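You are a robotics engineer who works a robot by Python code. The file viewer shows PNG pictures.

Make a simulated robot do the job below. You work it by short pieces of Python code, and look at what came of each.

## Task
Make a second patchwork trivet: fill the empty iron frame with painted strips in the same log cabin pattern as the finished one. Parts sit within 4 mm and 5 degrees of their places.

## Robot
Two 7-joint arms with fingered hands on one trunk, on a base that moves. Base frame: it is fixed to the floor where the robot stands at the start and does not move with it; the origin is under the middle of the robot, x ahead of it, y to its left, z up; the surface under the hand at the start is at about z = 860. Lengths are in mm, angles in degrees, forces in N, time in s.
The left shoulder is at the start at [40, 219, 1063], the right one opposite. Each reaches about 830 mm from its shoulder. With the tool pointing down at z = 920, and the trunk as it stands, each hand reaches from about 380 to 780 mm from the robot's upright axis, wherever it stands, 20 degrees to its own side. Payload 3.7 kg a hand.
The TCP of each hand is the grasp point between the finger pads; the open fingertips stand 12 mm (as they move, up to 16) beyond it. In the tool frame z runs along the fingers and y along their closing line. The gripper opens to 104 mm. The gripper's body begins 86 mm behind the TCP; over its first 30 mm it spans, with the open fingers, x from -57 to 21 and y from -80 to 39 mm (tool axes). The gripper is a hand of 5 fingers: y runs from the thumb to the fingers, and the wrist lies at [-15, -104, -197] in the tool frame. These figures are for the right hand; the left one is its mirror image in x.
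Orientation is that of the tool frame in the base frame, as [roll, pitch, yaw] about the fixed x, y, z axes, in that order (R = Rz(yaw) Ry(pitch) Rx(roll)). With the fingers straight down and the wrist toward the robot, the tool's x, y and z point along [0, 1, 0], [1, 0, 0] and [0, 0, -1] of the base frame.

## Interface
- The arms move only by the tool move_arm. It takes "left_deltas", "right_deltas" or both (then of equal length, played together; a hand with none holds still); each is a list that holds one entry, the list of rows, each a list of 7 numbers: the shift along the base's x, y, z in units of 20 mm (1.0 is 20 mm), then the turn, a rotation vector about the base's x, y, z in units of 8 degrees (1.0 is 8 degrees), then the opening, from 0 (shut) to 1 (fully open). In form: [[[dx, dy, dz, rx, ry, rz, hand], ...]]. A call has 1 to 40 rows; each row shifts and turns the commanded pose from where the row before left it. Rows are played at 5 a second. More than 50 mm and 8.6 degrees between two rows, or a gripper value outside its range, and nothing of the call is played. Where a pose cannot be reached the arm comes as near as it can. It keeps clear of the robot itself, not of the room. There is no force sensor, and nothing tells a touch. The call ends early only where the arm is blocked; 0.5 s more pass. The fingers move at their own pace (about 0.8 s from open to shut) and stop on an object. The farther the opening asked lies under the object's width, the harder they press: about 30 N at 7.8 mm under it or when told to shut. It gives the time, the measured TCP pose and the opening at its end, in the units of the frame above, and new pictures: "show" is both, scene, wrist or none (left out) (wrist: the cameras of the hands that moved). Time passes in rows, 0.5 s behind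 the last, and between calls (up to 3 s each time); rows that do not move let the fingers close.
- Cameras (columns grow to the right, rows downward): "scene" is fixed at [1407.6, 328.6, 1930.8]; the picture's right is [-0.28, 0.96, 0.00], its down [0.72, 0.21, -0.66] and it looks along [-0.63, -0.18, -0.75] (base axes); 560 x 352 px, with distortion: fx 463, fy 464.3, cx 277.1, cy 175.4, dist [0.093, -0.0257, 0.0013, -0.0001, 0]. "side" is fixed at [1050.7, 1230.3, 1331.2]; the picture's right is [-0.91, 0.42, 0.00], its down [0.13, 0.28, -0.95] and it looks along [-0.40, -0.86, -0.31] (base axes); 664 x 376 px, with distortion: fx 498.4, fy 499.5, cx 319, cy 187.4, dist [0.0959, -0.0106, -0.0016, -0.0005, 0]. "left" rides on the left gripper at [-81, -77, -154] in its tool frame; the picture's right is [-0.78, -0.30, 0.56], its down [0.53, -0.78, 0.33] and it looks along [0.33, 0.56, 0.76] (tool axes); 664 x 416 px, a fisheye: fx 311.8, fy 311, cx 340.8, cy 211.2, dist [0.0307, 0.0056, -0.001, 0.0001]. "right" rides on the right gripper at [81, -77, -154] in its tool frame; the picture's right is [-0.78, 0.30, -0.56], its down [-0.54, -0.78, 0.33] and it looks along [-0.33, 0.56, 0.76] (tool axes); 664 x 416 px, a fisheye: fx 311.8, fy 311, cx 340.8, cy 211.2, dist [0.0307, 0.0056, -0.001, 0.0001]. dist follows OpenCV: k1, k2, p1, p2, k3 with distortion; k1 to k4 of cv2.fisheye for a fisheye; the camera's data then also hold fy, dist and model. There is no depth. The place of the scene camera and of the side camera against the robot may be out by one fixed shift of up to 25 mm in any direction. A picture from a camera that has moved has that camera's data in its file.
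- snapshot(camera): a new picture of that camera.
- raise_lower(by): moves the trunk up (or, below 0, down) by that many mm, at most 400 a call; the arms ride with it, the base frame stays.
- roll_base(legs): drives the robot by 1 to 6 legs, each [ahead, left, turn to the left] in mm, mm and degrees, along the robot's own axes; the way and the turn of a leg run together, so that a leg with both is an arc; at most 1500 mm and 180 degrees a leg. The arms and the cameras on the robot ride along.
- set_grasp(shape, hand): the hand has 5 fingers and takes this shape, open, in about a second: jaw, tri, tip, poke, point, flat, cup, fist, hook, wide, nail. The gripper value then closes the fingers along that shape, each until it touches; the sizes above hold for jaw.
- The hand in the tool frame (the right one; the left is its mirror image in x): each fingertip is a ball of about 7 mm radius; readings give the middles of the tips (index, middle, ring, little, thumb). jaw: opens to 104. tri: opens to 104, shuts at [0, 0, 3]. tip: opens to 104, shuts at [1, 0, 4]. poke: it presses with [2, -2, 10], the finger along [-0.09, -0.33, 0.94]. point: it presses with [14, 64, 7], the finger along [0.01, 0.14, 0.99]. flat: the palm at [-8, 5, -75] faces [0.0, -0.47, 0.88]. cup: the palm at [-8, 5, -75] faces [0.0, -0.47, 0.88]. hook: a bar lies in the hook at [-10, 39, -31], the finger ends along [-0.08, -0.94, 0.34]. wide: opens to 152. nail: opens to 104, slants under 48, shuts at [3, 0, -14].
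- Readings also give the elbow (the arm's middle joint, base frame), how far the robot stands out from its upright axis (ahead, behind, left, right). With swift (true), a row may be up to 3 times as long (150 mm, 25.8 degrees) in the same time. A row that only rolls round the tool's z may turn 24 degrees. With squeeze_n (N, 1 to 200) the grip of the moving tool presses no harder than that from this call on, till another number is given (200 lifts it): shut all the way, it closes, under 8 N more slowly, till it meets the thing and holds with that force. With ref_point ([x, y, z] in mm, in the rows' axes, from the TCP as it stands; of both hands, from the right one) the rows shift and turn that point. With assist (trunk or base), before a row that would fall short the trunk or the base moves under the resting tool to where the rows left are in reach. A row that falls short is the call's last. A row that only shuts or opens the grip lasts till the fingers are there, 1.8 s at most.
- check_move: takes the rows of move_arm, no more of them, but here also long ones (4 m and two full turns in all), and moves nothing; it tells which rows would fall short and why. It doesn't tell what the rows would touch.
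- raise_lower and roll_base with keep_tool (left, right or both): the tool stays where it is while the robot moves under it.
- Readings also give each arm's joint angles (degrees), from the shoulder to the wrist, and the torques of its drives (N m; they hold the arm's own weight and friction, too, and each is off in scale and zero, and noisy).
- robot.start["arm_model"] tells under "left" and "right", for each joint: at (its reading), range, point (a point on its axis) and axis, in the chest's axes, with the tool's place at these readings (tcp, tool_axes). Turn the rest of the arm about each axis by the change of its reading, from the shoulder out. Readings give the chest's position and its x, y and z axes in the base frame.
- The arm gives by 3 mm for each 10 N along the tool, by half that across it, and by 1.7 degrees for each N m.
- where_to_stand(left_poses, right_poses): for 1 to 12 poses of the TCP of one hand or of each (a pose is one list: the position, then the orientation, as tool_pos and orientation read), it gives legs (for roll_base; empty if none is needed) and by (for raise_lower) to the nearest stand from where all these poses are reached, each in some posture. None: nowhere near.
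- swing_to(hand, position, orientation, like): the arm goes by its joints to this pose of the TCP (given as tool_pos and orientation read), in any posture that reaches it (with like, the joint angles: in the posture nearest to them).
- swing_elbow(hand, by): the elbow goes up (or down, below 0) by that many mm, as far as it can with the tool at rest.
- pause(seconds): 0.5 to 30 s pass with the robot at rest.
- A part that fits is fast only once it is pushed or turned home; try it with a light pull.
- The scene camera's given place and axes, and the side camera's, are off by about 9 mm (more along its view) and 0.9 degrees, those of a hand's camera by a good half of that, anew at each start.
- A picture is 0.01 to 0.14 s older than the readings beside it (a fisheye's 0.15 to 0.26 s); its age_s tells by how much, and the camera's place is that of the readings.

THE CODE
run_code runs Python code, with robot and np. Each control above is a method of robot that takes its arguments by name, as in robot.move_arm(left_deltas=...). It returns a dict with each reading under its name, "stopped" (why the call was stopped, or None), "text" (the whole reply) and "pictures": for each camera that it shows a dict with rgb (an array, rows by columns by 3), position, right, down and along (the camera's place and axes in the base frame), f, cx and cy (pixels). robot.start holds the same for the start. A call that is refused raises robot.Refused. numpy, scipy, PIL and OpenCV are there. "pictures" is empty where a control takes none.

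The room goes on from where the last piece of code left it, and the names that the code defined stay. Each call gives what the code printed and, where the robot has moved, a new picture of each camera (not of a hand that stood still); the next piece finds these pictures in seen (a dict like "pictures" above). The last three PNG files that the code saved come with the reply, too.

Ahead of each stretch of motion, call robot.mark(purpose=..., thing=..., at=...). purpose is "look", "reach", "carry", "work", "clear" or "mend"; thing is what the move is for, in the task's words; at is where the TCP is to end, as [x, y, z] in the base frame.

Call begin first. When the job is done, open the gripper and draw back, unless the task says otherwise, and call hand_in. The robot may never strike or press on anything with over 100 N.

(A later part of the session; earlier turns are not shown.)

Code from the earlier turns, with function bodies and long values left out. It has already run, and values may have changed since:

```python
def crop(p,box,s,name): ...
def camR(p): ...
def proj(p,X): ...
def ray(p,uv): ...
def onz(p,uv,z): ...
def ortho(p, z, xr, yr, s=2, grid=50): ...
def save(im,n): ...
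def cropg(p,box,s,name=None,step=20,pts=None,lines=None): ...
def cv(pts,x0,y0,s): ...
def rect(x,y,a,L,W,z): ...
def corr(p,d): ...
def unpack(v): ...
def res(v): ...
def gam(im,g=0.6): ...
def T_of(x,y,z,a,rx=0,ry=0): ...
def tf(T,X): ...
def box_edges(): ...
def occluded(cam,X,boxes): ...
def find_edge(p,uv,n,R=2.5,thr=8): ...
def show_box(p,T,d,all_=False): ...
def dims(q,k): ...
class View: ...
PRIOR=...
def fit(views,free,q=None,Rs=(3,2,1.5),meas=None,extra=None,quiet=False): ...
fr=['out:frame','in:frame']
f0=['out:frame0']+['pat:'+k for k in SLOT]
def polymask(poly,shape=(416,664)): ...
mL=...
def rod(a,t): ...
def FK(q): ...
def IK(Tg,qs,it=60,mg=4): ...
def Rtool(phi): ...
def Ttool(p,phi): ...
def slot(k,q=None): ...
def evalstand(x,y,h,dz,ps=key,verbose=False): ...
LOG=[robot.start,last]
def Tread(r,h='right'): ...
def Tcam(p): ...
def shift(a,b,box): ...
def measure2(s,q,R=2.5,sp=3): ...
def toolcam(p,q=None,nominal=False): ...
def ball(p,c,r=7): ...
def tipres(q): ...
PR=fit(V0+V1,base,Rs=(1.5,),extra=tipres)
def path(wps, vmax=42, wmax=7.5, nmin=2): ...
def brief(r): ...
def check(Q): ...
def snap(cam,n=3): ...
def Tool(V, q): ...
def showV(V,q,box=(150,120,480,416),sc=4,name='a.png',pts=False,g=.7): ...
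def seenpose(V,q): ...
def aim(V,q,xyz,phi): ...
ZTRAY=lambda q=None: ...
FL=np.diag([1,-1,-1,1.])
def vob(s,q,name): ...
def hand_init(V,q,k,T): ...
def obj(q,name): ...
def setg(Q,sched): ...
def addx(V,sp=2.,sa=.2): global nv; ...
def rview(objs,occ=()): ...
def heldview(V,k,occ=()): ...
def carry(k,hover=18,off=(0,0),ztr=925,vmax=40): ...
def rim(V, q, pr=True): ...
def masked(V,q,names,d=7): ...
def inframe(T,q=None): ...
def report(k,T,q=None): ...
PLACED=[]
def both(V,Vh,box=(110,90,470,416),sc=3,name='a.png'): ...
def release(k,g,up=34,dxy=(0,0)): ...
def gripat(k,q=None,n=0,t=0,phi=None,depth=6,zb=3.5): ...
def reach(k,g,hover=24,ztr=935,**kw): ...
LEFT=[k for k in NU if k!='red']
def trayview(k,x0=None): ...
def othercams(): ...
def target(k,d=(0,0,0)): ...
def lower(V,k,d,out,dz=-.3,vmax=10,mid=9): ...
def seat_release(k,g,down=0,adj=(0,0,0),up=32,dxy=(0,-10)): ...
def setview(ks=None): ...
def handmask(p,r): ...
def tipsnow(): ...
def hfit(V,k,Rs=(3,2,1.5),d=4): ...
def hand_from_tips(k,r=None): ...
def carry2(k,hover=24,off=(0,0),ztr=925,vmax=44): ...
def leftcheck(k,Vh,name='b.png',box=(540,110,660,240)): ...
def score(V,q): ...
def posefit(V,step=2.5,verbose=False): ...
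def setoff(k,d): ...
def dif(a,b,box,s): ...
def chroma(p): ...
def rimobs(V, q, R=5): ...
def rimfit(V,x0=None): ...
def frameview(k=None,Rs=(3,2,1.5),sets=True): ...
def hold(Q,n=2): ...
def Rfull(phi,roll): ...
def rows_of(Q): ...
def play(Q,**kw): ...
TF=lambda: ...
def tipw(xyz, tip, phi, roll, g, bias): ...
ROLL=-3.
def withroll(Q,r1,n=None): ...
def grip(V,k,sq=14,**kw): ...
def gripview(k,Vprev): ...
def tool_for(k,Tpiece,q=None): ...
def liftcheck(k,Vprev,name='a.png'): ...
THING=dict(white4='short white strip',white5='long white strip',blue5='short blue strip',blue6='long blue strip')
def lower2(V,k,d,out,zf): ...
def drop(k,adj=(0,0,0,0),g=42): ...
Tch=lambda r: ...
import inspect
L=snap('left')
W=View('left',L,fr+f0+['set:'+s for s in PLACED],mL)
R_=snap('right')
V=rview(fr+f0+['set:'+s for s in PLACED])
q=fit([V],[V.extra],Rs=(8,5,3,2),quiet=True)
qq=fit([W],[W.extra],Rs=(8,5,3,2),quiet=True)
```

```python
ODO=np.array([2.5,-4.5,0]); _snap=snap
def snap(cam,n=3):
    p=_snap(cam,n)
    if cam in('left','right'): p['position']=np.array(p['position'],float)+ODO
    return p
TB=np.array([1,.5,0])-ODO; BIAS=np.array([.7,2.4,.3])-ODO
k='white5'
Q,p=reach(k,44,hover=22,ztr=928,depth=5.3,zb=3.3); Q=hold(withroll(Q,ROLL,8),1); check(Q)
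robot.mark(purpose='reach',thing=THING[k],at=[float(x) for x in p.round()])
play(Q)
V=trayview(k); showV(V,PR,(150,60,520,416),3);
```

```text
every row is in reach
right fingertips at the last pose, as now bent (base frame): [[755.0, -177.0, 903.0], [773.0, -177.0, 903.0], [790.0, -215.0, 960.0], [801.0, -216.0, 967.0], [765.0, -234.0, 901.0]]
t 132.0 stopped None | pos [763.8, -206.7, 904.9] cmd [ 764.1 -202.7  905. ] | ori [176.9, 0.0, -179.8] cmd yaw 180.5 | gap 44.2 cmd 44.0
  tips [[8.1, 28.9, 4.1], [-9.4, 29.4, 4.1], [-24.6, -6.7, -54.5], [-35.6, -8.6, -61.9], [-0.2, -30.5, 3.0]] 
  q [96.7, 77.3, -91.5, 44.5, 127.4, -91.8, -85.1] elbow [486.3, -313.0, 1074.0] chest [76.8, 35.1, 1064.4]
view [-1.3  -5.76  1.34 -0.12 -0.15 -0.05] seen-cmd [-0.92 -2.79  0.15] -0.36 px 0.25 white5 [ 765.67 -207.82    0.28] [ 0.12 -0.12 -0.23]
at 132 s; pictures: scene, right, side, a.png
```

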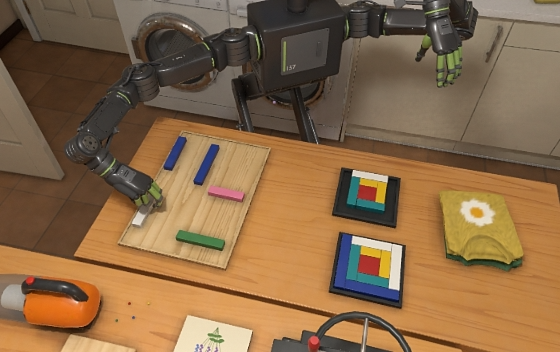

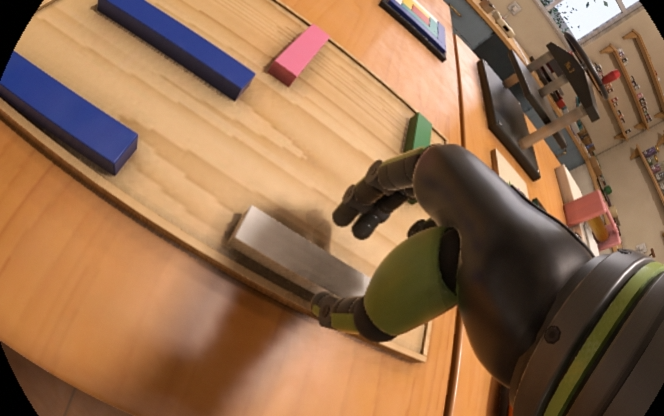

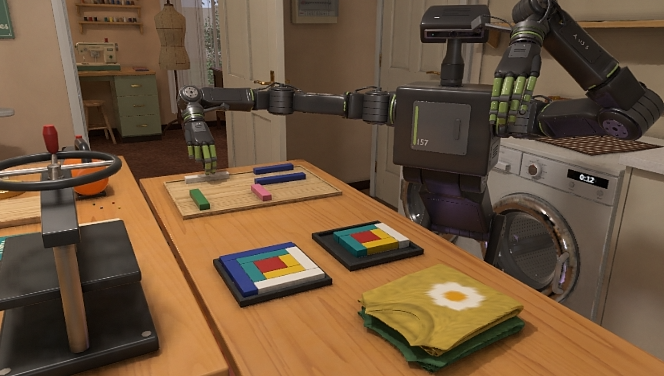

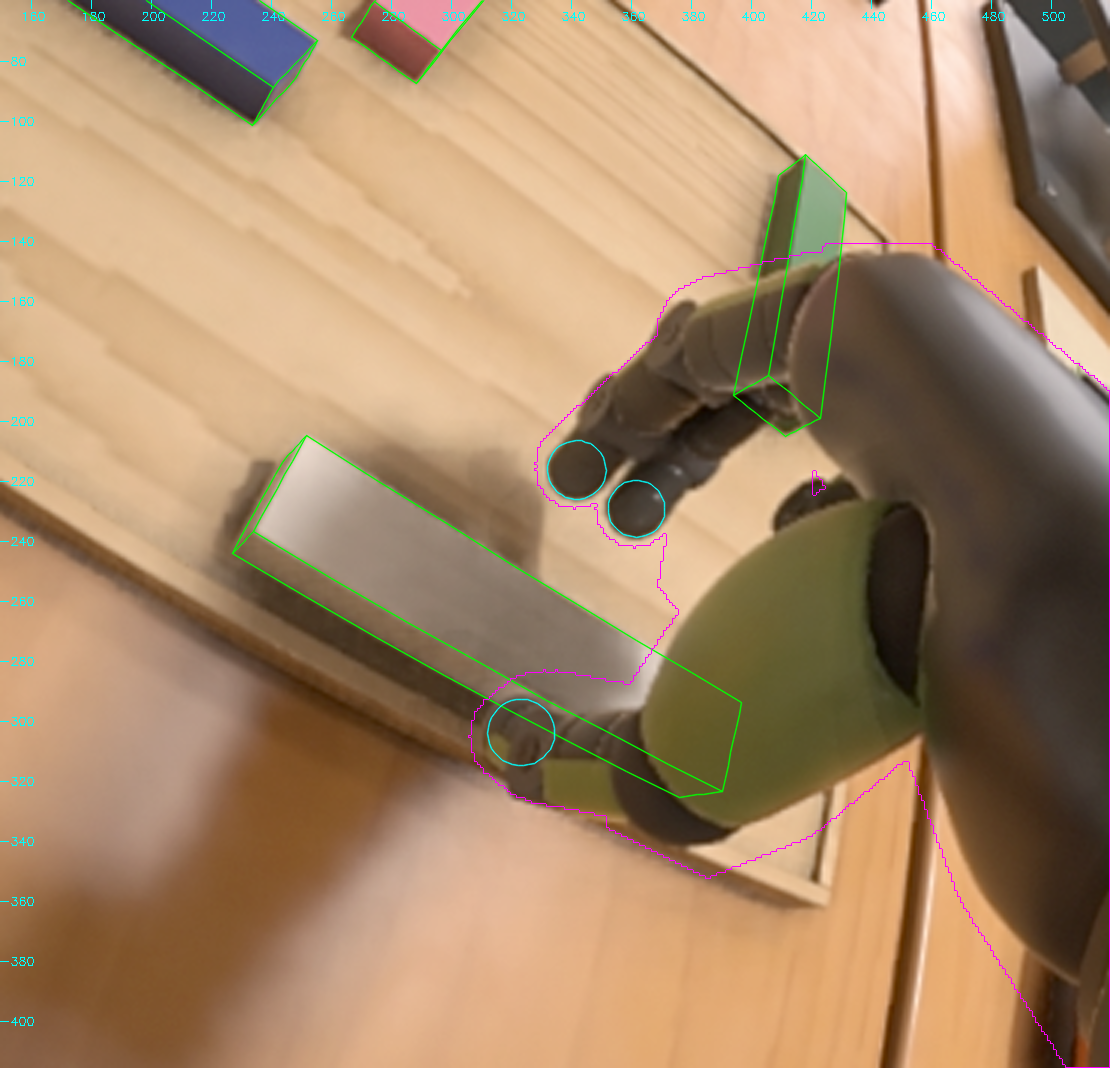

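```python
print([n for n in PR if not n.startswith('v')])
V=trayview(k)
pc=V.camera(PR); pc['rgb']=gam(pc['rgb'],.7)
save(cropg(pc,(380,290,450,375),10,step=10),'a.png'); save(cropg(pc,(120,170,300,320),6,step=10),'b.png')
S=snap('side'); save(cropg(S,(150,160,360,230),6,step=10),'c.png')
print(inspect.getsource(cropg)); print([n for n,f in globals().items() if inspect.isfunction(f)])
```

```text
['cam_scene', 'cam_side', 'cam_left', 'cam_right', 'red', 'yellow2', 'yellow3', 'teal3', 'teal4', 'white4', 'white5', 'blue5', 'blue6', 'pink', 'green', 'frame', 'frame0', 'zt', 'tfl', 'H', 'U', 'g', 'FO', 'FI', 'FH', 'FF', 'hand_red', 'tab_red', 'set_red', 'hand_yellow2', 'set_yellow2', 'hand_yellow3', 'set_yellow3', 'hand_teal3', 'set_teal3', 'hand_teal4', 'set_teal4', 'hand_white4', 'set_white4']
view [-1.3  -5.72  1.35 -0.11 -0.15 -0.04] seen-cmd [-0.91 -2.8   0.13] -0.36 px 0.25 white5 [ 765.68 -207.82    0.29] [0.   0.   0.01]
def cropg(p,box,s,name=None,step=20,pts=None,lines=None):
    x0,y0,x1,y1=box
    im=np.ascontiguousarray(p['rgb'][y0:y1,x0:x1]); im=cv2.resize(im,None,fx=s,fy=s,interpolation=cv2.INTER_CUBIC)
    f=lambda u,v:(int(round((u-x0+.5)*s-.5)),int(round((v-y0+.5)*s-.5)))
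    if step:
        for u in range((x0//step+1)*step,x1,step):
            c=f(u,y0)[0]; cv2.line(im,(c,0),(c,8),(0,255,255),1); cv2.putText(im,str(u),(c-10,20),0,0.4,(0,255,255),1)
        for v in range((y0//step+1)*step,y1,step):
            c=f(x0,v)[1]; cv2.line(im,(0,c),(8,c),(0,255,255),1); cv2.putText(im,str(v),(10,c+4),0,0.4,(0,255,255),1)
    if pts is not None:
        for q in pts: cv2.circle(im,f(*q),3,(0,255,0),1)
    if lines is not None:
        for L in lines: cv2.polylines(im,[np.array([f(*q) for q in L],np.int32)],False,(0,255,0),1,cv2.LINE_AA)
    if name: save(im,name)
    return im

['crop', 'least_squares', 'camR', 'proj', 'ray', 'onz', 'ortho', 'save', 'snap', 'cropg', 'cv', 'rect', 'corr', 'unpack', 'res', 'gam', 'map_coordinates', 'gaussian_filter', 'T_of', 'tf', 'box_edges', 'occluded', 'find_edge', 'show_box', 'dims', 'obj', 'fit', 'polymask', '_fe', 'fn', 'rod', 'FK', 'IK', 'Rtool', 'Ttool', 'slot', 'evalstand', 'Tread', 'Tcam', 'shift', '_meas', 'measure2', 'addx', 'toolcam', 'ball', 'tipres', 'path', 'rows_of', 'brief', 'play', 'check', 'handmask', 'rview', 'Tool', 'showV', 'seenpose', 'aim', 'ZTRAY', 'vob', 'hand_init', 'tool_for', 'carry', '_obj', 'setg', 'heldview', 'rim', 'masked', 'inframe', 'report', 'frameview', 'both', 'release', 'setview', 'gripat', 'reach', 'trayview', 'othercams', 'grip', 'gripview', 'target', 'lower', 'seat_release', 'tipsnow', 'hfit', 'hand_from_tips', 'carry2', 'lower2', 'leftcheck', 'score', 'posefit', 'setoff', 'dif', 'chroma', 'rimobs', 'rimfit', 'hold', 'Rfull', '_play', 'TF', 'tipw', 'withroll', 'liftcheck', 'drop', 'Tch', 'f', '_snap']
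at 132 s; pictures: a.png, b.png, c.png
```

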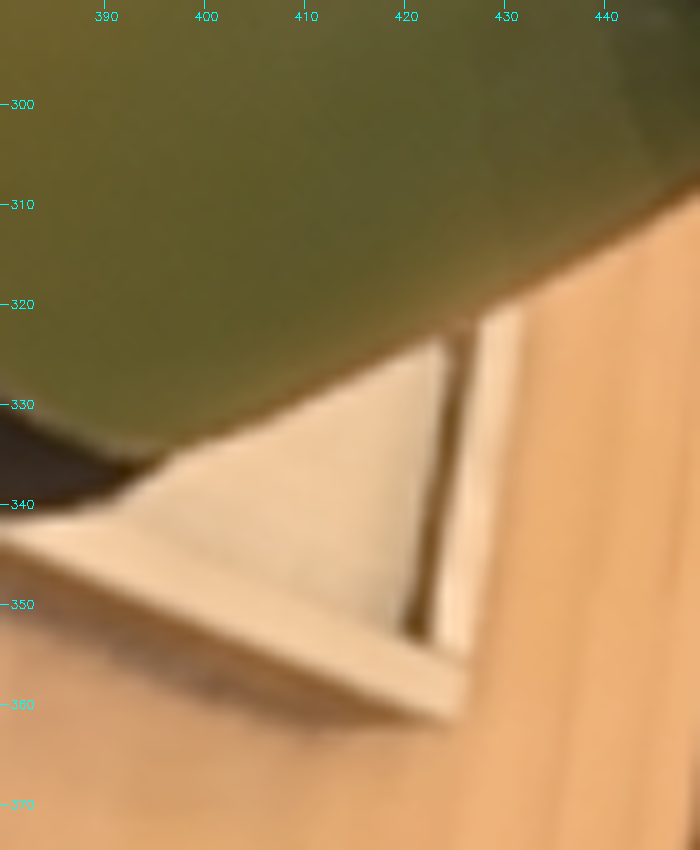

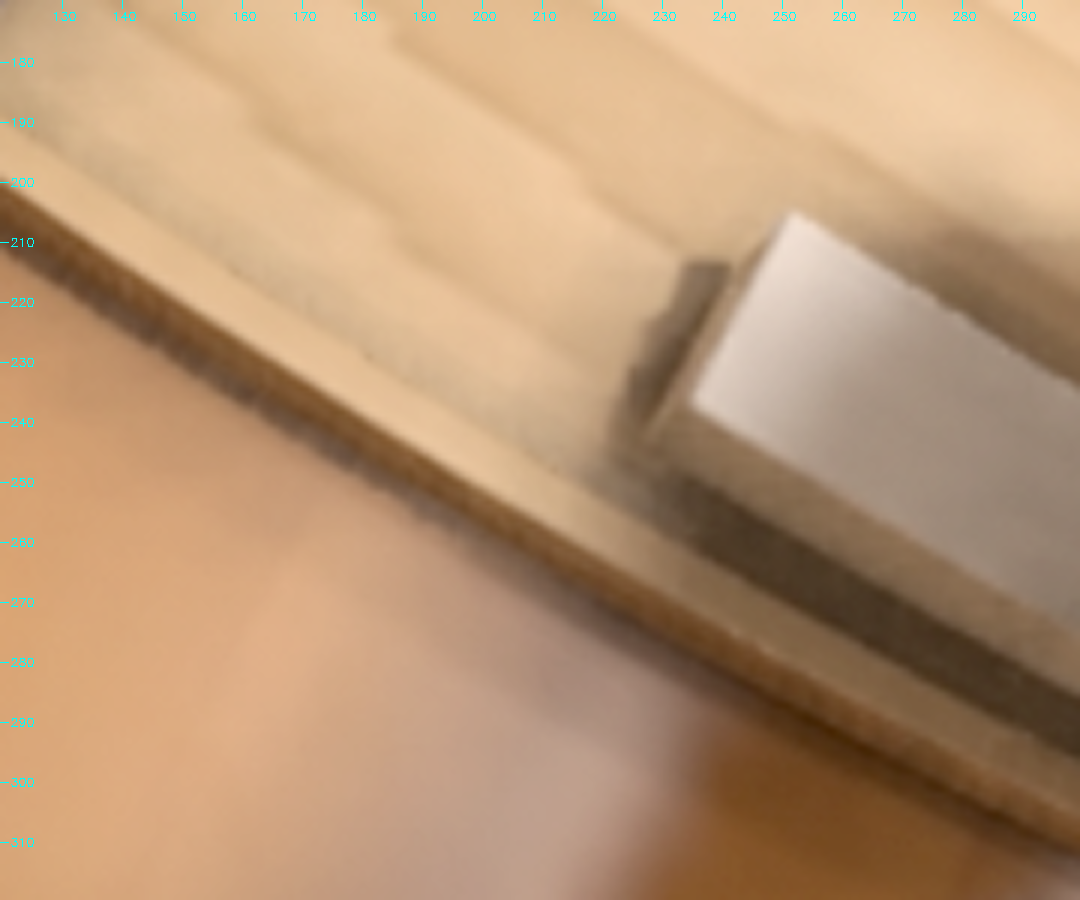

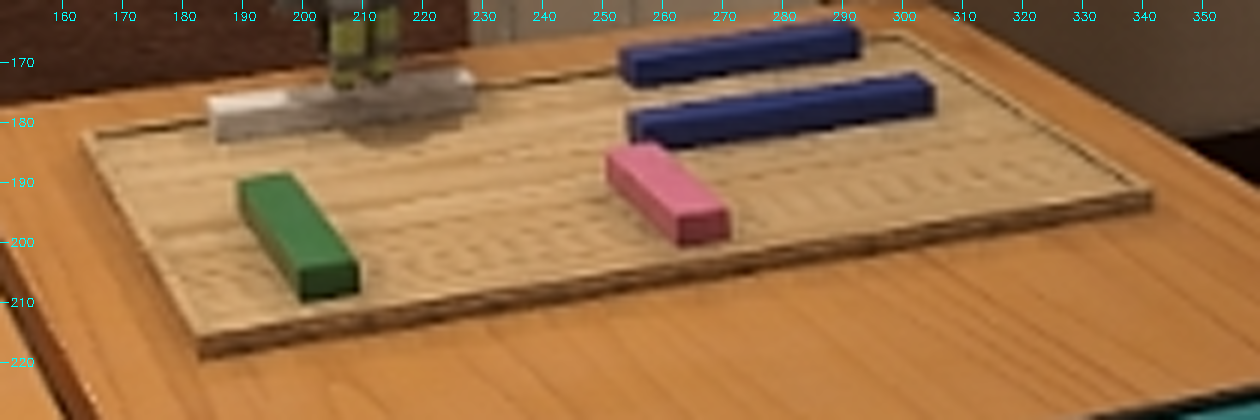

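```python
pc=V.camera(PR)
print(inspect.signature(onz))
b=onz(pc,(419.7,352.8),869.); print(b)
for z in (871,872,873,874,875): print(z, proj(pc,np.array([[b[0],b[1],z]])), onz(pc,(422.7,354.4),z))
for z in (872,873,874):
    print(z,'inner',[onz(pc,u,z).round(1) for u in [(175,226),(235,260),(298,295),(400,345.3)]],'outer',[onz(pc,u,z).round(1) for u in [(122,200.5),(200,251),(250,280),(298,305.7),(400,351.5)]])
print('bottom',[onz(pc,u,861).round(1) for u in [(122,212),(200,259.5),(250,287),(298,311.5)]])
```

```text
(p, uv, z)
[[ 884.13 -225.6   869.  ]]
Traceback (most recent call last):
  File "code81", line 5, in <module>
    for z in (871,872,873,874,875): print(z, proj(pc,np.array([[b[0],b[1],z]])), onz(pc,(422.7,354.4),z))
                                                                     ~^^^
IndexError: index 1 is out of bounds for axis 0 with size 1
at 132 s; pictures: none, as the robot has not moved
```

```python
b=b.ravel()
for z in (871,872,873,874,875): print(z, proj(pc,np.array([[b[0],b[1],z]])), onz(pc,(422.7,354.4),z))
for z in (872,873,874):
    print(z,'inner',[onz(pc,u,z).round(1).ravel()[:2] for u in [(175,226),(235,260),(298,295),(400,345.3)]],'outer',[onz(pc,u,z).round(1).ravel()[:2] for u in [(122,200.5),(200,251),(250,280),(298,305.7),(400,351.5)]])
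print('bottom',[onz(pc,u,861).round(1).ravel()[:2] for u in [(122,212),(200,259.5),(250,287),(298,311.5)]])
print(PR['tfl'],PR['zt'],PR['H'])
```

```text
871 [[421.44 352.7 ]] [[ 886.13 -226.57  871.  ]]
872 [[422.32 352.64]] [[ 885.03 -226.94  872.  ]]
873 [[423.2  352.59]] [[ 883.93 -227.31  873.  ]]
874 [[424.09 352.54]] [[ 882.82 -227.67  874.  ]]
875 [[424.98 352.48]] [[ 881.72 -228.04  875.  ]]
872 inner [array([ 668.5, -229.9]), array([ 710.7, -228.2]), array([ 758.3, -227.9]), array([ 856.3, -227.8])] outer [array([ 633.1, -235.1]), array([ 689.2, -234.9]), array([ 724.7, -234.7]), array([ 761. , -234.6]), array([ 857.7, -232.7])]
873 inner [array([ 668.6, -230.2]), array([ 710.5, -228.6]), array([ 757.9, -228.3]), array([ 855.3, -228.2])] outer [array([ 633.3, -235.4]), array([ 689.1, -235.2]), array([ 724.5, -235. ]), array([ 760.6, -234.9]), array([ 856.8, -233. ])]
874 inner [array([ 668.6, -230.6]), array([ 710.4, -228.9]), array([ 757.5, -228.7]), array([ 854.4, -228.5])] outer [array([ 633.6, -235.7]), array([ 689.1, -235.5]), array([ 724.2, -235.4]), array([ 760.1, -235.2]), array([ 855.8, -233.3])]
bottom [array([ 634.6, -237.7]), array([ 692.2, -236.1]), array([ 729.2, -235.4]), array([ 767.2, -234.8])]
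[7.98] [861.02] [16.03]
at 132 s; pictures: none, as the robot has not moved
```

```python
for n in PR:
    if n.startswith('hand_'): print(n,PR[n], PRIOR.get(n,[None])[0])
print(FL)
for r in LOG:
    if 'right_fingertips' in r and r['right_finger_gap']<60:
        tp=np.array(r['right_fingertips']); print(r['clock'],r['right_shape'],r['right_finger_gap'],r['right_tool_pos'],r['right_orientation'],tp[[0,1,4]].tolist())
```

```text
hand_red [-0.57  1.19  4.94  0.3   0.42  1.02] [-0.7   0.38  4.7  -0.31 -0.21  0.16]
hand_yellow2 [  0.68   1.86   2.64 -89.83   0.23   0.74] [  1.5    0.68   2.61 -90.09   0.02   0.02]
hand_yellow3 [ 1.41  1.23  3.13 89.7   1.55 -0.44] [ 0.28 -0.14  2.9  90.2   0.21  0.07]
hand_teal3 [ -1.25  -0.7    2.05 -89.     1.21   0.95] [ -0.33   0.29   2.22 -89.99  -0.07  -0.2 ]
hand_teal4 [-0.3   2.7   2.47  2.67  1.79 -0.22] [-0.67  2.33  2.34 -0.14 -0.24  0.02]
hand_white4 [-0.95  0.85  1.47 -1.23  4.96 -0.76] [-1.3   0.53  1.59 -0.07  2.98  0.15]
[[ 1.  0.  0.  0.]
 [ 0. -1.  0.  0.]
 [ 0.  0. -1.  0.]
 [ 0.  0.  0.  1.]]
8.0 tri 47.6 [732.3, 8.9, 886.4] [-179.8, 0.1, 127.0] [[9.5, 32.1, 3.5], [-8.3, 31.2, 2.7], [1.2, -30.5, 3.5]]
11.6 tri 40.9 [552.1, 377.1, 904.9] [-179.9, 0.1, 92.4] [[9.7, 28.5, 3.6], [-8.8, 27.4, 4.5], [-0.4, -29.2, 3.1]]
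16.9 tri 47.4 [678.8, 137.2, 871.7] [-179.6, 0.0, 81.7] [[8.8, 30.3, 4.1], [-9.5, 30.2, 4.2], [0.3, -32.0, 2.8]]
20.2 tri 44.6 [555.4, 380.6, 896.3] [-179.8, 0.2, 91.8] [[8.8, 30.3, 4.1], [-9.6, 30.2, 3.5], [-0.5, -31.2, 3.8]]
21.5 tri 44.6 [556.1, 380.2, 877.5] [-179.9, 0.1, 91.2] [[8.8, 30.3, 4.1], [-9.6, 30.2, 3.5], [-0.5, -31.2, 3.8]]
33.0 tip 44.2 [629.3, -159.0, 882.6] [180.0, 0.3, 143.8] [[0.3, 28.8, 3.8], [-9.0, -3.1, -54.8], [-0.1, -31.8, 3.0]]
37.4 tip 43.7 [515.5, 378.9, 901.0] [-179.8, -0.2, -177.6] [[-0.1, 28.1, 4.1], [-9.8, -2.7, -59.0], [-0.1, -31.8, 3.0]]
38.6 tip 43.7 [516.4, 377.6, 880.9] [-179.9, -0.1, -178.1] [[-0.1, 28.1, 4.1], [-9.8, -2.7, -59.0], [-0.1, -31.8, 3.0]]
91.7 tri 19.1 [725.5, -139.1, 882.1] [-179.8, 0.2, 151.7] [[8.2, 15.4, 4.3], [-9.4, 15.9, 3.0], [-0.5, -20.3, 2.2]]
93.6 tri 18.9 [724.7, -133.9, 906.5] [-179.8, 0.2, 151.7] [[8.2, 15.4, 4.3], [-8.5, 16.6, 4.2], [-0.5, -20.3, 2.2]]
97.5 tri 18.8 [555.8, 337.6, 904.2] [179.9, -0.1, -179.4] [[8.2, 15.4, 4.3], [-8.5, 16.6, 4.2], [-0.5, -20.3, 2.2]]
98.8 tri 17.6 [557.9, 340.5, 892.5] [179.8, -0.1, -179.4] [[9.2, 14.3, 4.8], [-7.7, 15.2, 3.8], [-0.2, -20.0, 2.6]]
99.2 tri 17.2 [556.3, 341.7, 892.7] [179.9, -0.1, -179.4] [[9.2, 14.3, 4.8], [-7.7, 15.2, 3.8], [-0.2, -20.0, 2.6]]
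99.7 tri 18.0 [556.2, 338.6, 897.5] [179.9, -0.2, 178.6] [[9.2, 14.3, 4.8], [-7.7, 15.2, 3.8], [0.2, -19.9, 3.4]]
102.2 tri 44.3 [555.5, 339.7, 895.0] [179.9, -0.3, 178.6] [[9.1, 29.0, 4.2], [-8.0, 29.3, 4.3], [-0.1, -29.5, 2.8]]
104.1 tri 44.3 [556.2, 349.6, 890.9] [164.1, -0.2, -178.7] [[9.1, 29.0, 4.2], [-8.2, 30.3, 3.4], [-0.1, -29.5, 2.8]]
106.8 tri 44.7 [549.5, 409.9, 890.1] [-164.1, 0.0, -178.5] [[9.1, 29.0, 4.2], [-8.2, 30.3, 3.4], [-0.1, -29.5, 2.8]]
107.9 tri 44.5 [548.0, 406.1, 915.9] [-171.0, 0.0, -178.5] [[8.1, 28.7, 4.1], [-8.2, 30.3, 3.4], [-0.1, -29.5, 2.8]]
113.0 tri 44.7 [564.2, -25.7, 904.8] [177.0, -0.1, 63.3] [[8.1, 28.7, 4.1], [-8.2, 30.3, 3.4], [-0.1, -29.5, 2.8]]
115.7 tri 20.4 [566.3, -22.6, 883.8] [177.0, -0.1, 63.3] [[8.0, 17.3, 2.9], [-7.3, 17.2, 3.6], [1.3, -18.3, 2.8]]
117.5 tri 20.2 [566.3, -22.9, 899.1] [177.0, -0.1, 63.3] [[9.0, 17.6, 3.0], [-7.3, 17.2, 3.6], [-0.1, -18.2, 3.1]]
121.1 tri 19.8 [487.7, 378.2, 904.3] [177.2, 0.0, 93.4] [[9.1, 16.6, 3.8], [-10.0, 15.6, 3.7], [-0.1, -18.2, 3.1]]
122.8 tri 19.7 [493.1, 378.4, 894.2] [177.2, 0.0, 93.4] [[9.1, 16.6, 3.8], [-10.0, 15.6, 3.7], [-0.1, -18.2, 3.1]]
124.9 tri 42.7 [492.2, 377.8, 894.1] [177.2, 0.0, 92.9] [[8.7, 28.1, 4.4], [-9.4, 27.2, 3.4], [0.5, -29.5, 2.7]]
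126.0 tri 42.7 [493.8, 378.2, 932.0] [177.1, 0.0, 92.9] [[8.7, 28.1, 4.4], [-9.4, 27.2, 3.4], [0.5, -29.5, 2.7]]
127.8 tri 42.7 [435.5, 286.7, 931.6] [177.2, 0.0, 112.8] [[8.7, 28.1, 4.4], [-9.4, 27.2, 3.4], [0.5, -29.5, 2.7]]
132.0 tri 44.2 [763.8, -206.7, 904.9] [176.9, 0.0, -179.8] [[8.1, 28.9, 4.1], [-9.4, 29.4, 4.1], [-0.2, -30.5, 3.0]]
at 132 s; pictures: none, as the robot has not moved
```

```python
ROLL=0.
grip(V,k,t=1.3,depth=5.2,zb=3.3)
V,Vh=gripview(k,V); showV(Vh,PR,(190,150,410,340),5,'a.png',pts=True);
```

```text
[ 766.58 -203.72  883.     90.65    0.      0.  ]
t 135.9 stopped None | pos [767.2, -206.1, 883.5] cmd [ 766.6 -203.7  883. ] | ori [-179.9, -0.2, -179.5] cmd yaw 180.7 | gap 14.6 cmd 0.0
  tips [[7.6, 9.1, 4.1], [-8.8, 7.9, 4.2], [-25.8, -5.9, -63.3], [-36.3, -7.1, -68.7], [-0.3, -26.8, 2.8]] 
  q [94.1, 76.5, -91.9, 44.8, 126.1, -89.6, -85.9] elbow [490.2, -308.1, 1067.3] chest [76.9, 34.8, 1064.4]
view [-0.49 -7.69  1.28 -0.02 -0.12  0.05] seen-cmd [-1.36 -0.96 -0.07] -0.21 px 0.21
expected [-0.42  3.15  2.1  -0.15 -0.05  0.21]
hand_white5 [-0.91  9.56  2.14 -1.   -0.37  0.39] +- [0.18 0.28 0.43 0.34 0.71 0.53]
median px [('right', 45, 0.18)]
at 136 s; pictures: scene, right, side, a.png
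```

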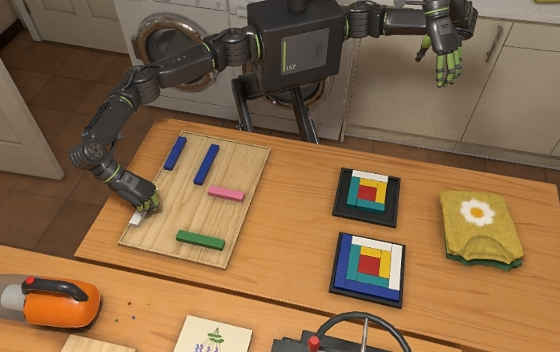

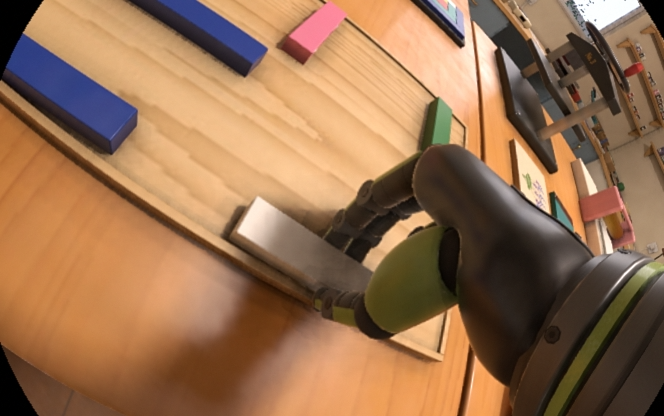

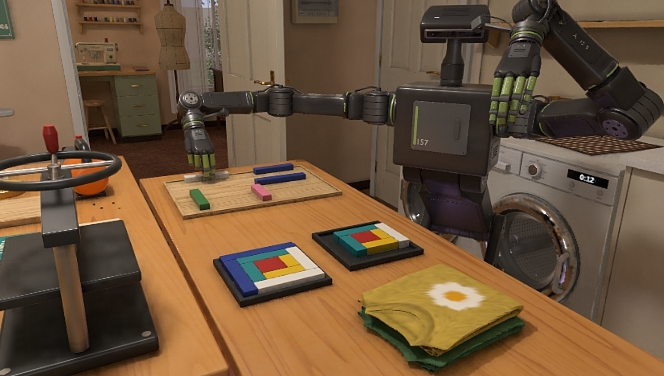

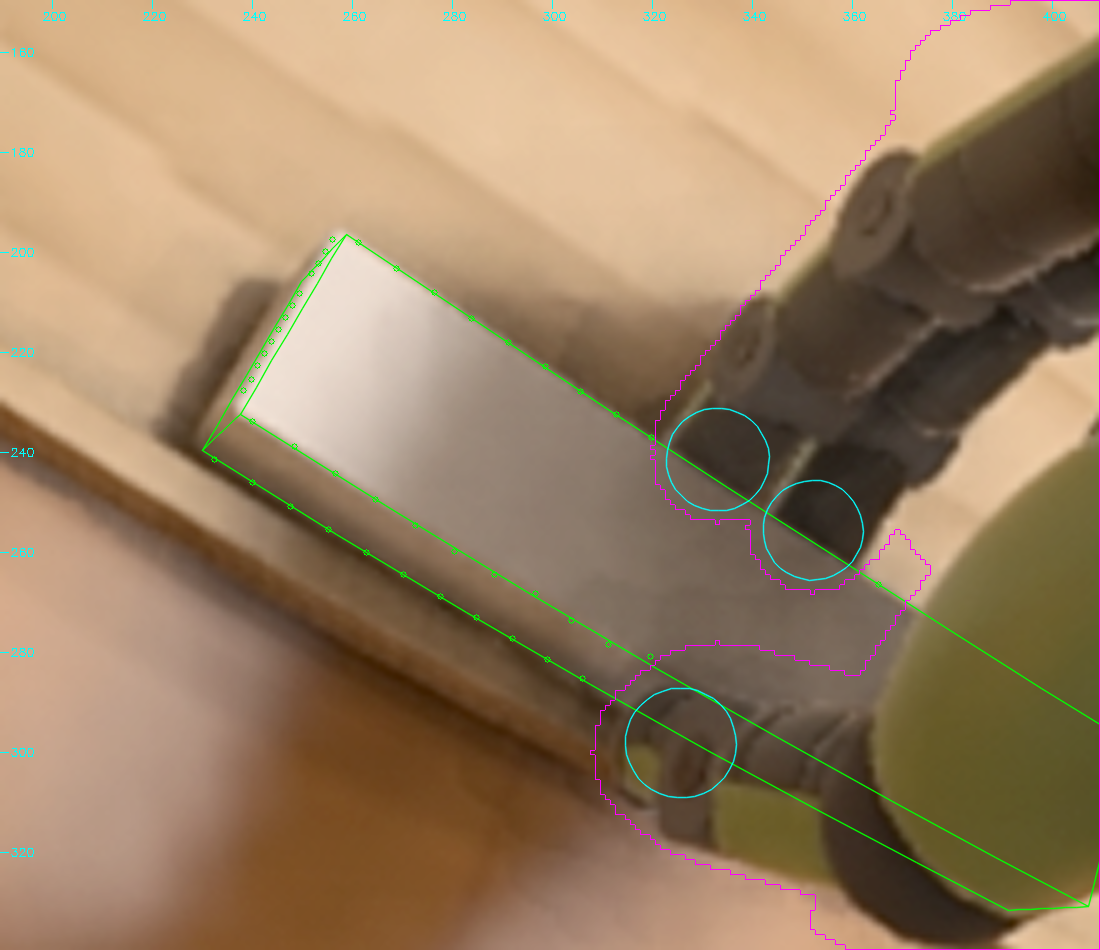

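```python
V,Vh=liftcheck(k,V); showV(Vh,PR,(190,150,410,340),5,'a.png',pts=True);
```

```text
t 137.9 stopped None | pos [767.1, -205.7, 898.8] cmd [ 766.6 -203.7  899. ] | ori [-179.9, -0.2, -179.4] cmd yaw 180.7 | gap 14.3 cmd 0.0
  tips [[7.6, 9.1, 4.1], [-8.8, 7.9, 4.2], [-24.7, -5.2, -64.6], [-36.9, -5.6, -70.0], [-0.2, -25.8, 3.2]] 
  q [96.2, 76.4, -90.9, 44.7, 124.3, -91.7, -84.5] elbow [493.3, -308.9, 1073.8] chest [76.9, 35.1, 1064.4]
hand_white5 [-0.5   9.78  2.53 -2.14  0.34  0.77] +- [0.12 0.33 0.62 0.34 0.73 0.59]
median px [('right', 47, 0.32)]
change [ 0.4   0.23  0.4  -1.14  0.71  0.39]
at 138 s; pictures: scene, right, side, a.png
```

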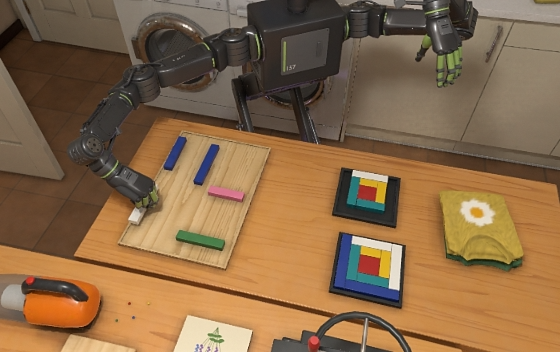

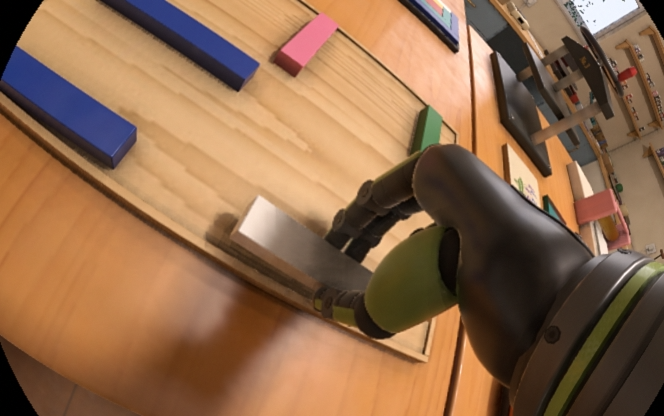

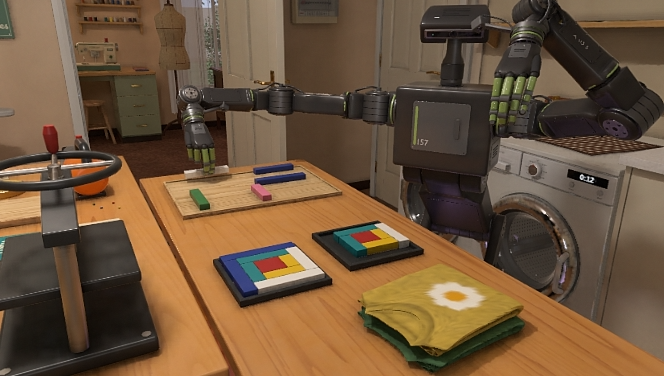

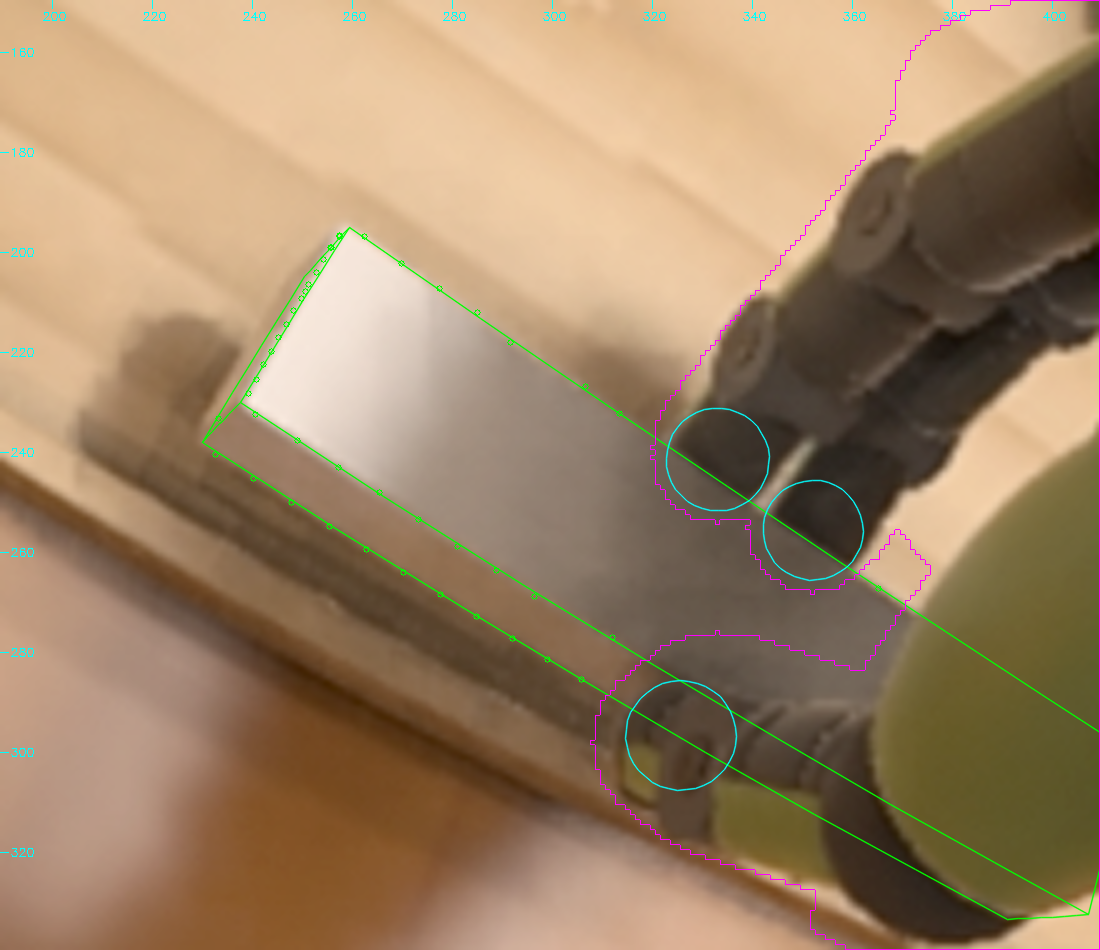

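```python
LEFT.remove(k); ROLL=9.
print(PR['FH'],PR['FF'],PR['H'],PR['FI'],PR['FO'])
Q,p=carry2(k,hover=22,off=(0,5),ztr=920,vmax=42); Q=hold(withroll(Q,ROLL),2); print(Q.round(1)); check(Q)
p2,phi2=tool_for(k,slot(k)); check(np.vstack([Q,[*(p2+BIAS+[0,2,10]),phi2,0,ROLL+3]]))
```

```text
[12.45] [5.27] [16.03] [158.33] [173.49]
[[ 763.9 -196.   902.9   90.7    0.     0.4]
 [ 755.7 -172.   912.5   90.9    0.     0.9]
 [ 742.8 -134.5  916.    91.1    0.     1.3]
 [ 729.8  -96.8  917.3   91.3    0.     1.8]
 [ 716.9  -59.   918.2   91.4    0.     2.2]
 [ 703.9  -21.3  918.9   91.6    0.     2.7]
 [ 690.9   16.4  919.4   91.7    0.     3.2]
 [ 678.    54.1  919.7   91.9    0.     3.6]
 [ 665.    91.8  919.9   92.1    0.     4. ]
 [ 652.1  129.6  920.    92.2    0.     4.5]
 [ 639.1  167.3  919.9   92.4    0.     5. ]
 [ 626.1  205.   919.7   92.6    0.     5.4]
 [ 613.2  242.7  919.3   92.7    0.     5.9]
 [ 600.2  280.4  918.7   92.9    0.     6.3]
 [ 587.3  318.2  917.9   93.1    0.     6.8]
 [ 574.3  355.9  916.9   93.3    0.     7.2]
 [ 561.3  393.6  915.5   93.4    0.     7.6]
 [ 548.4  431.2  912.6   93.6    0.     8.1]
 [ 540.   455.6  904.2   93.7    0.     8.5]
 [ 537.3  463.4  900.6   93.8    0.     9. ]
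 [ 537.3  463.4  900.6   93.8    0.     9. ]
 [ 537.3  463.4  900.6   93.8    0.     9. ]]
every row is in reach
right fingertips at the last pose, as now bent (base frame): [[529.0, 468.0, 896.0], [546.0, 468.0, 896.0], [562.0, 467.0, 966.0], [574.0, 468.0, 971.0], [539.0, 434.0, 902.0]]
every row is in reach
right fingertips at the last pose, as now bent (base frame): [[529.0, 465.0, 883.0], [546.0, 465.0, 883.0], [561.0, 468.0, 954.0], [573.0, 469.0, 959.0], [539.0, 431.0, 891.0]]
at 138 s; pictures: scene, side
```

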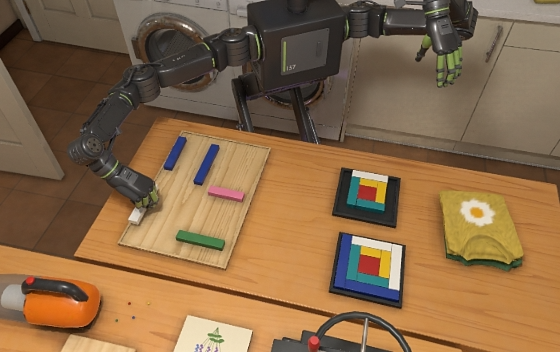

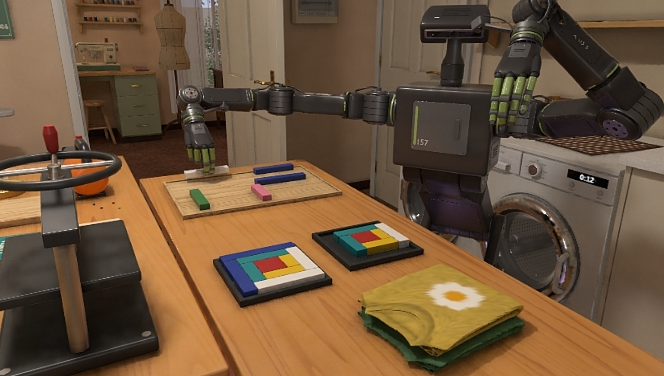

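```python
play(Q)
V,Vh=frameview(k); both(V,Vh,(130,110,470,416)); leftcheck(k,Vh,box=(450,70,600,200))
```

```text
t 143.3 stopped None | pos [537.0, 459.4, 901.6] cmd [537.3 463.4 900.6] | ori [-171.0, 0.1, -176.4] cmd yaw 183.8 | gap 14.0 cmd 0.0
  tips [[7.6, 9.1, 4.1], [-8.8, 7.9, 4.2], [-25.8, -3.9, -65.8], [-36.9, -5.6, -70.0], [-0.2, -25.8, 3.2]] 
  q [96.2, -7.8, -94.5, 29.4, 107.8, -66.5, -22.6] elbow [449.2, 114.3, 1096.2] chest [76.1, 38.0, 1063.9]
view [-2.16 -1.41 -0.54  0.03 -0.05  0.06] seen-cmd [-0.63 -8.21 -1.08] -0.24 px 0.23 50
  red      off dx dy dz dyaw rx ry [ 0.12 -0.8   0.   -0.25  0.    0.  ]
  yellow2  off dx dy dz dyaw rx ry [-0.33 -1.    0.    0.07  0.    0.  ]
  yellow3  off dx dy dz dyaw rx ry [ 0.93 -1.5   0.   -0.11  0.    0.  ]
  teal3    off dx dy dz dyaw rx ry [ 0.42 -0.01  0.   -0.35  0.    0.  ]
  teal4    off dx dy dz dyaw rx ry [-0.22 -0.6   0.    0.02  0.    0.  ]
  white4   off dx dy dz dyaw rx ry [ 0.58 -0.6   0.    0.14  0.    0.  ]
hand_white5 [-0.18  9.31  2.05 -1.03  0.54 -0.62] +- [0.14 0.54 0.67 0.39 2.03 0.65]
median px [('right', 42, 0.11)]
  white5   off dx dy dz dyaw rx ry [-2.7   4.14 20.67  0.76  9.55 -0.57]
at 143 s; pictures: scene, right, side, a.png, b.png
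```

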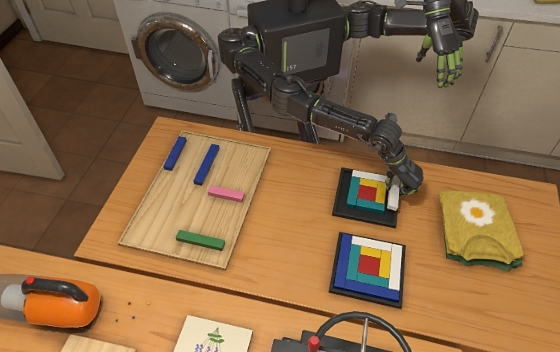

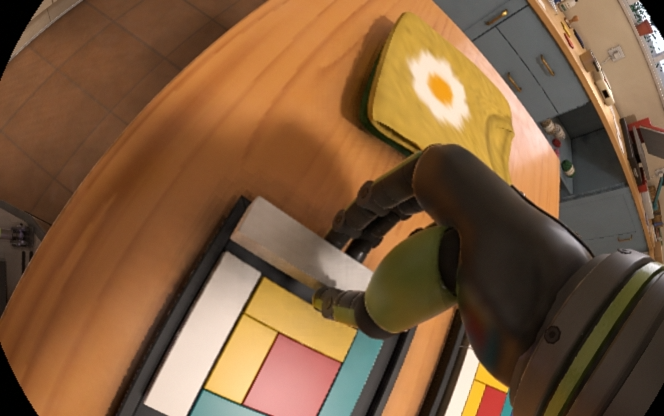

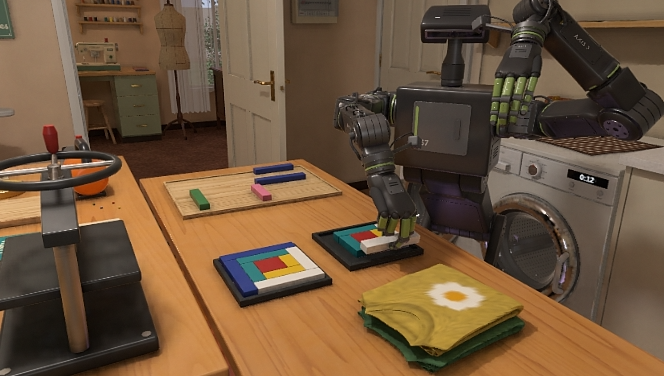

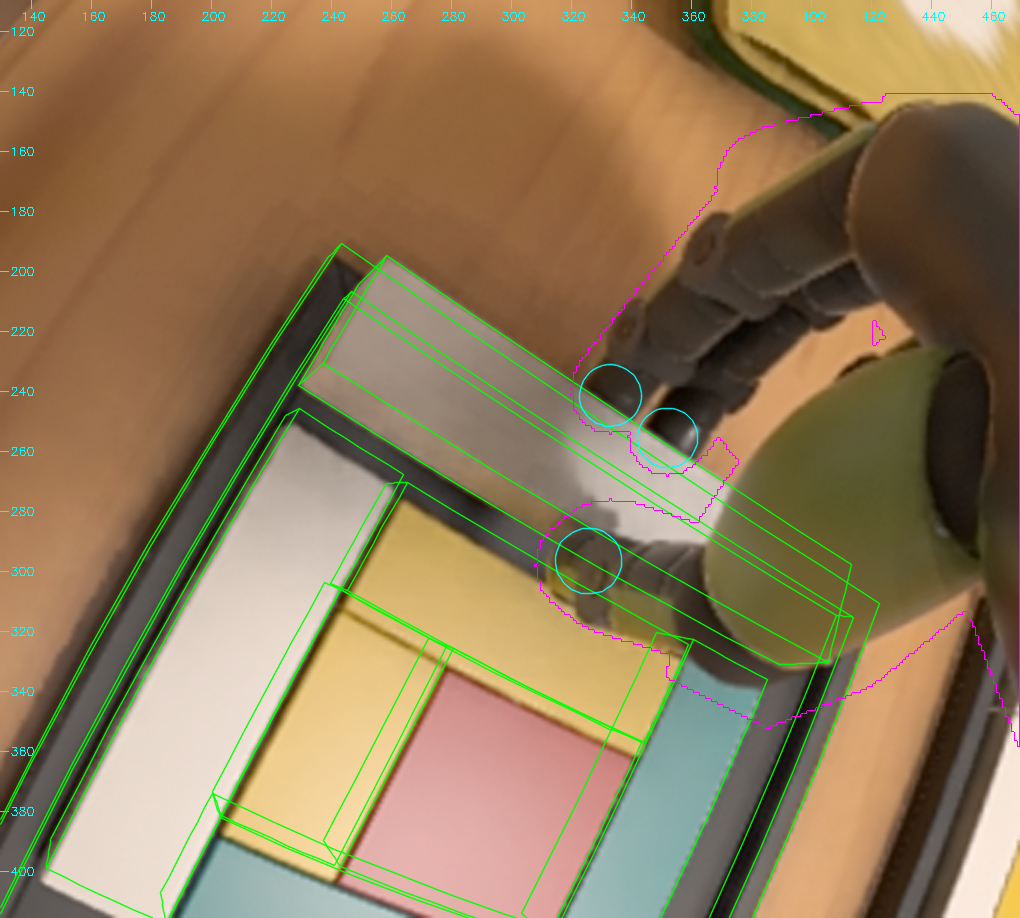

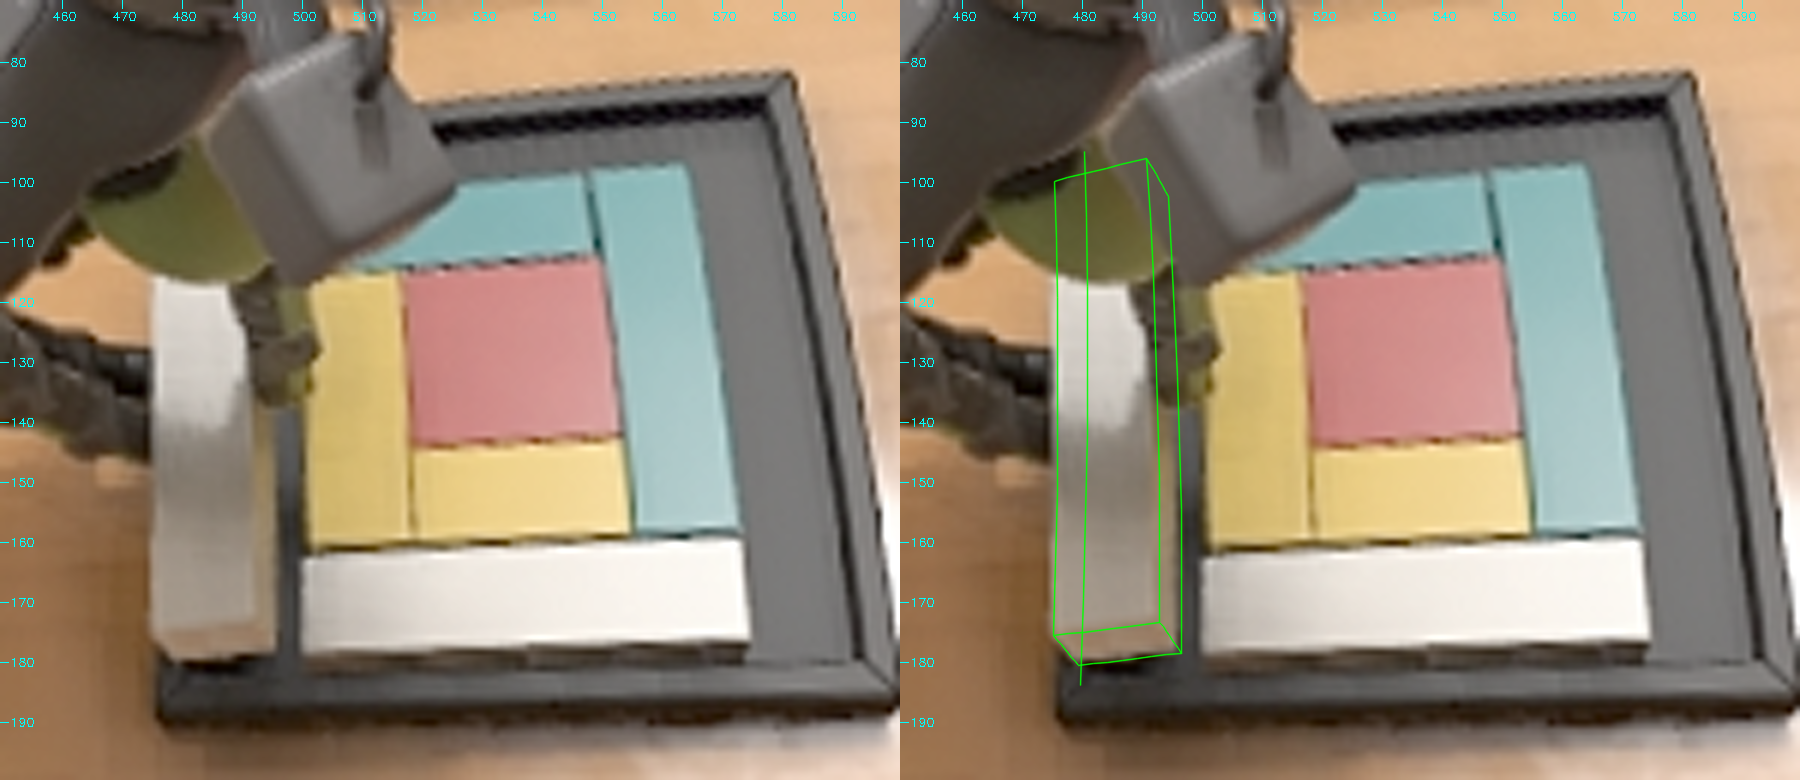

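```python
OFF=dict(red=(.5,-.8,0),yellow2=(-.2,-1.,0),yellow3=(.3,-1.5,0),teal3=(-.3,0,0),teal4=(.2,-.6,0),white4=(-.4,-.6,0))
def resetoffs():
    for kk,d in OFF.items(): setoff(kk,d)
def blockview(k=None,x0=None,Rs=(8,5,3,2),hR=(3,2,1.5),withrim=True):
    so=['set:'+s for s in PLACED]
    V=rview((fr if withrim else [])+so,occ=[]); m0=V.mask
    if k: V.mask=masked(V,PR,['hand:'+k],9)
    PRIOR[V.extra]=(np.zeros(6),np.r_[[4.]*3,[.25]*3]); q=dict(PR); q[V.extra]=np.zeros(6) if x0 is None else x0.copy()
    q=fit([V],[V.extra],q=q,Rs=Rs,quiet=True); PR[V.extra]=q[V.extra]
    print('view',PR[V.extra],'seen-cmd',seenpose(V,q)[0]-V.cmd['p'],round(seenpose(V,q)[1]-V.cmd['phi'],2),'px',np.median(np.abs(V.res(q,True))).round(2),len(V.res(q)))
    Vh=None
    if k:
        Vh=heldview(V,k); Vh.mask=m0; Vh.occ=so
        PR.update(fit([Vh],['hand_'+k],Rs=hR)); report(k,Vh.ob(PR,'hand:'+k)[0])
    return V,Vh
resetoffs()
V,Vh=blockview(k); both(V,Vh,(130,170,450,416),4); leftcheck(k,Vh,box=(450,70,600,200))
```

```text
view [-2.21 -4.77 -0.45  0.13  0.17 -0.05] seen-cmd [-2.2  -4.94 -0.13] -0.17 px 0.28 312
hand_white5 [-0.18  9.1   1.93 -1.14  1.62 -0.45] +- [0.14 0.31 0.59 0.38 0.71 0.64]
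median px [('right', 46, 0.1)]
  white5   off dx dy dz dyaw rx ry [-4.17  7.62 21.45  0.78 10.48 -0.2 ]
at 143 s; pictures: a.png, b.png
```

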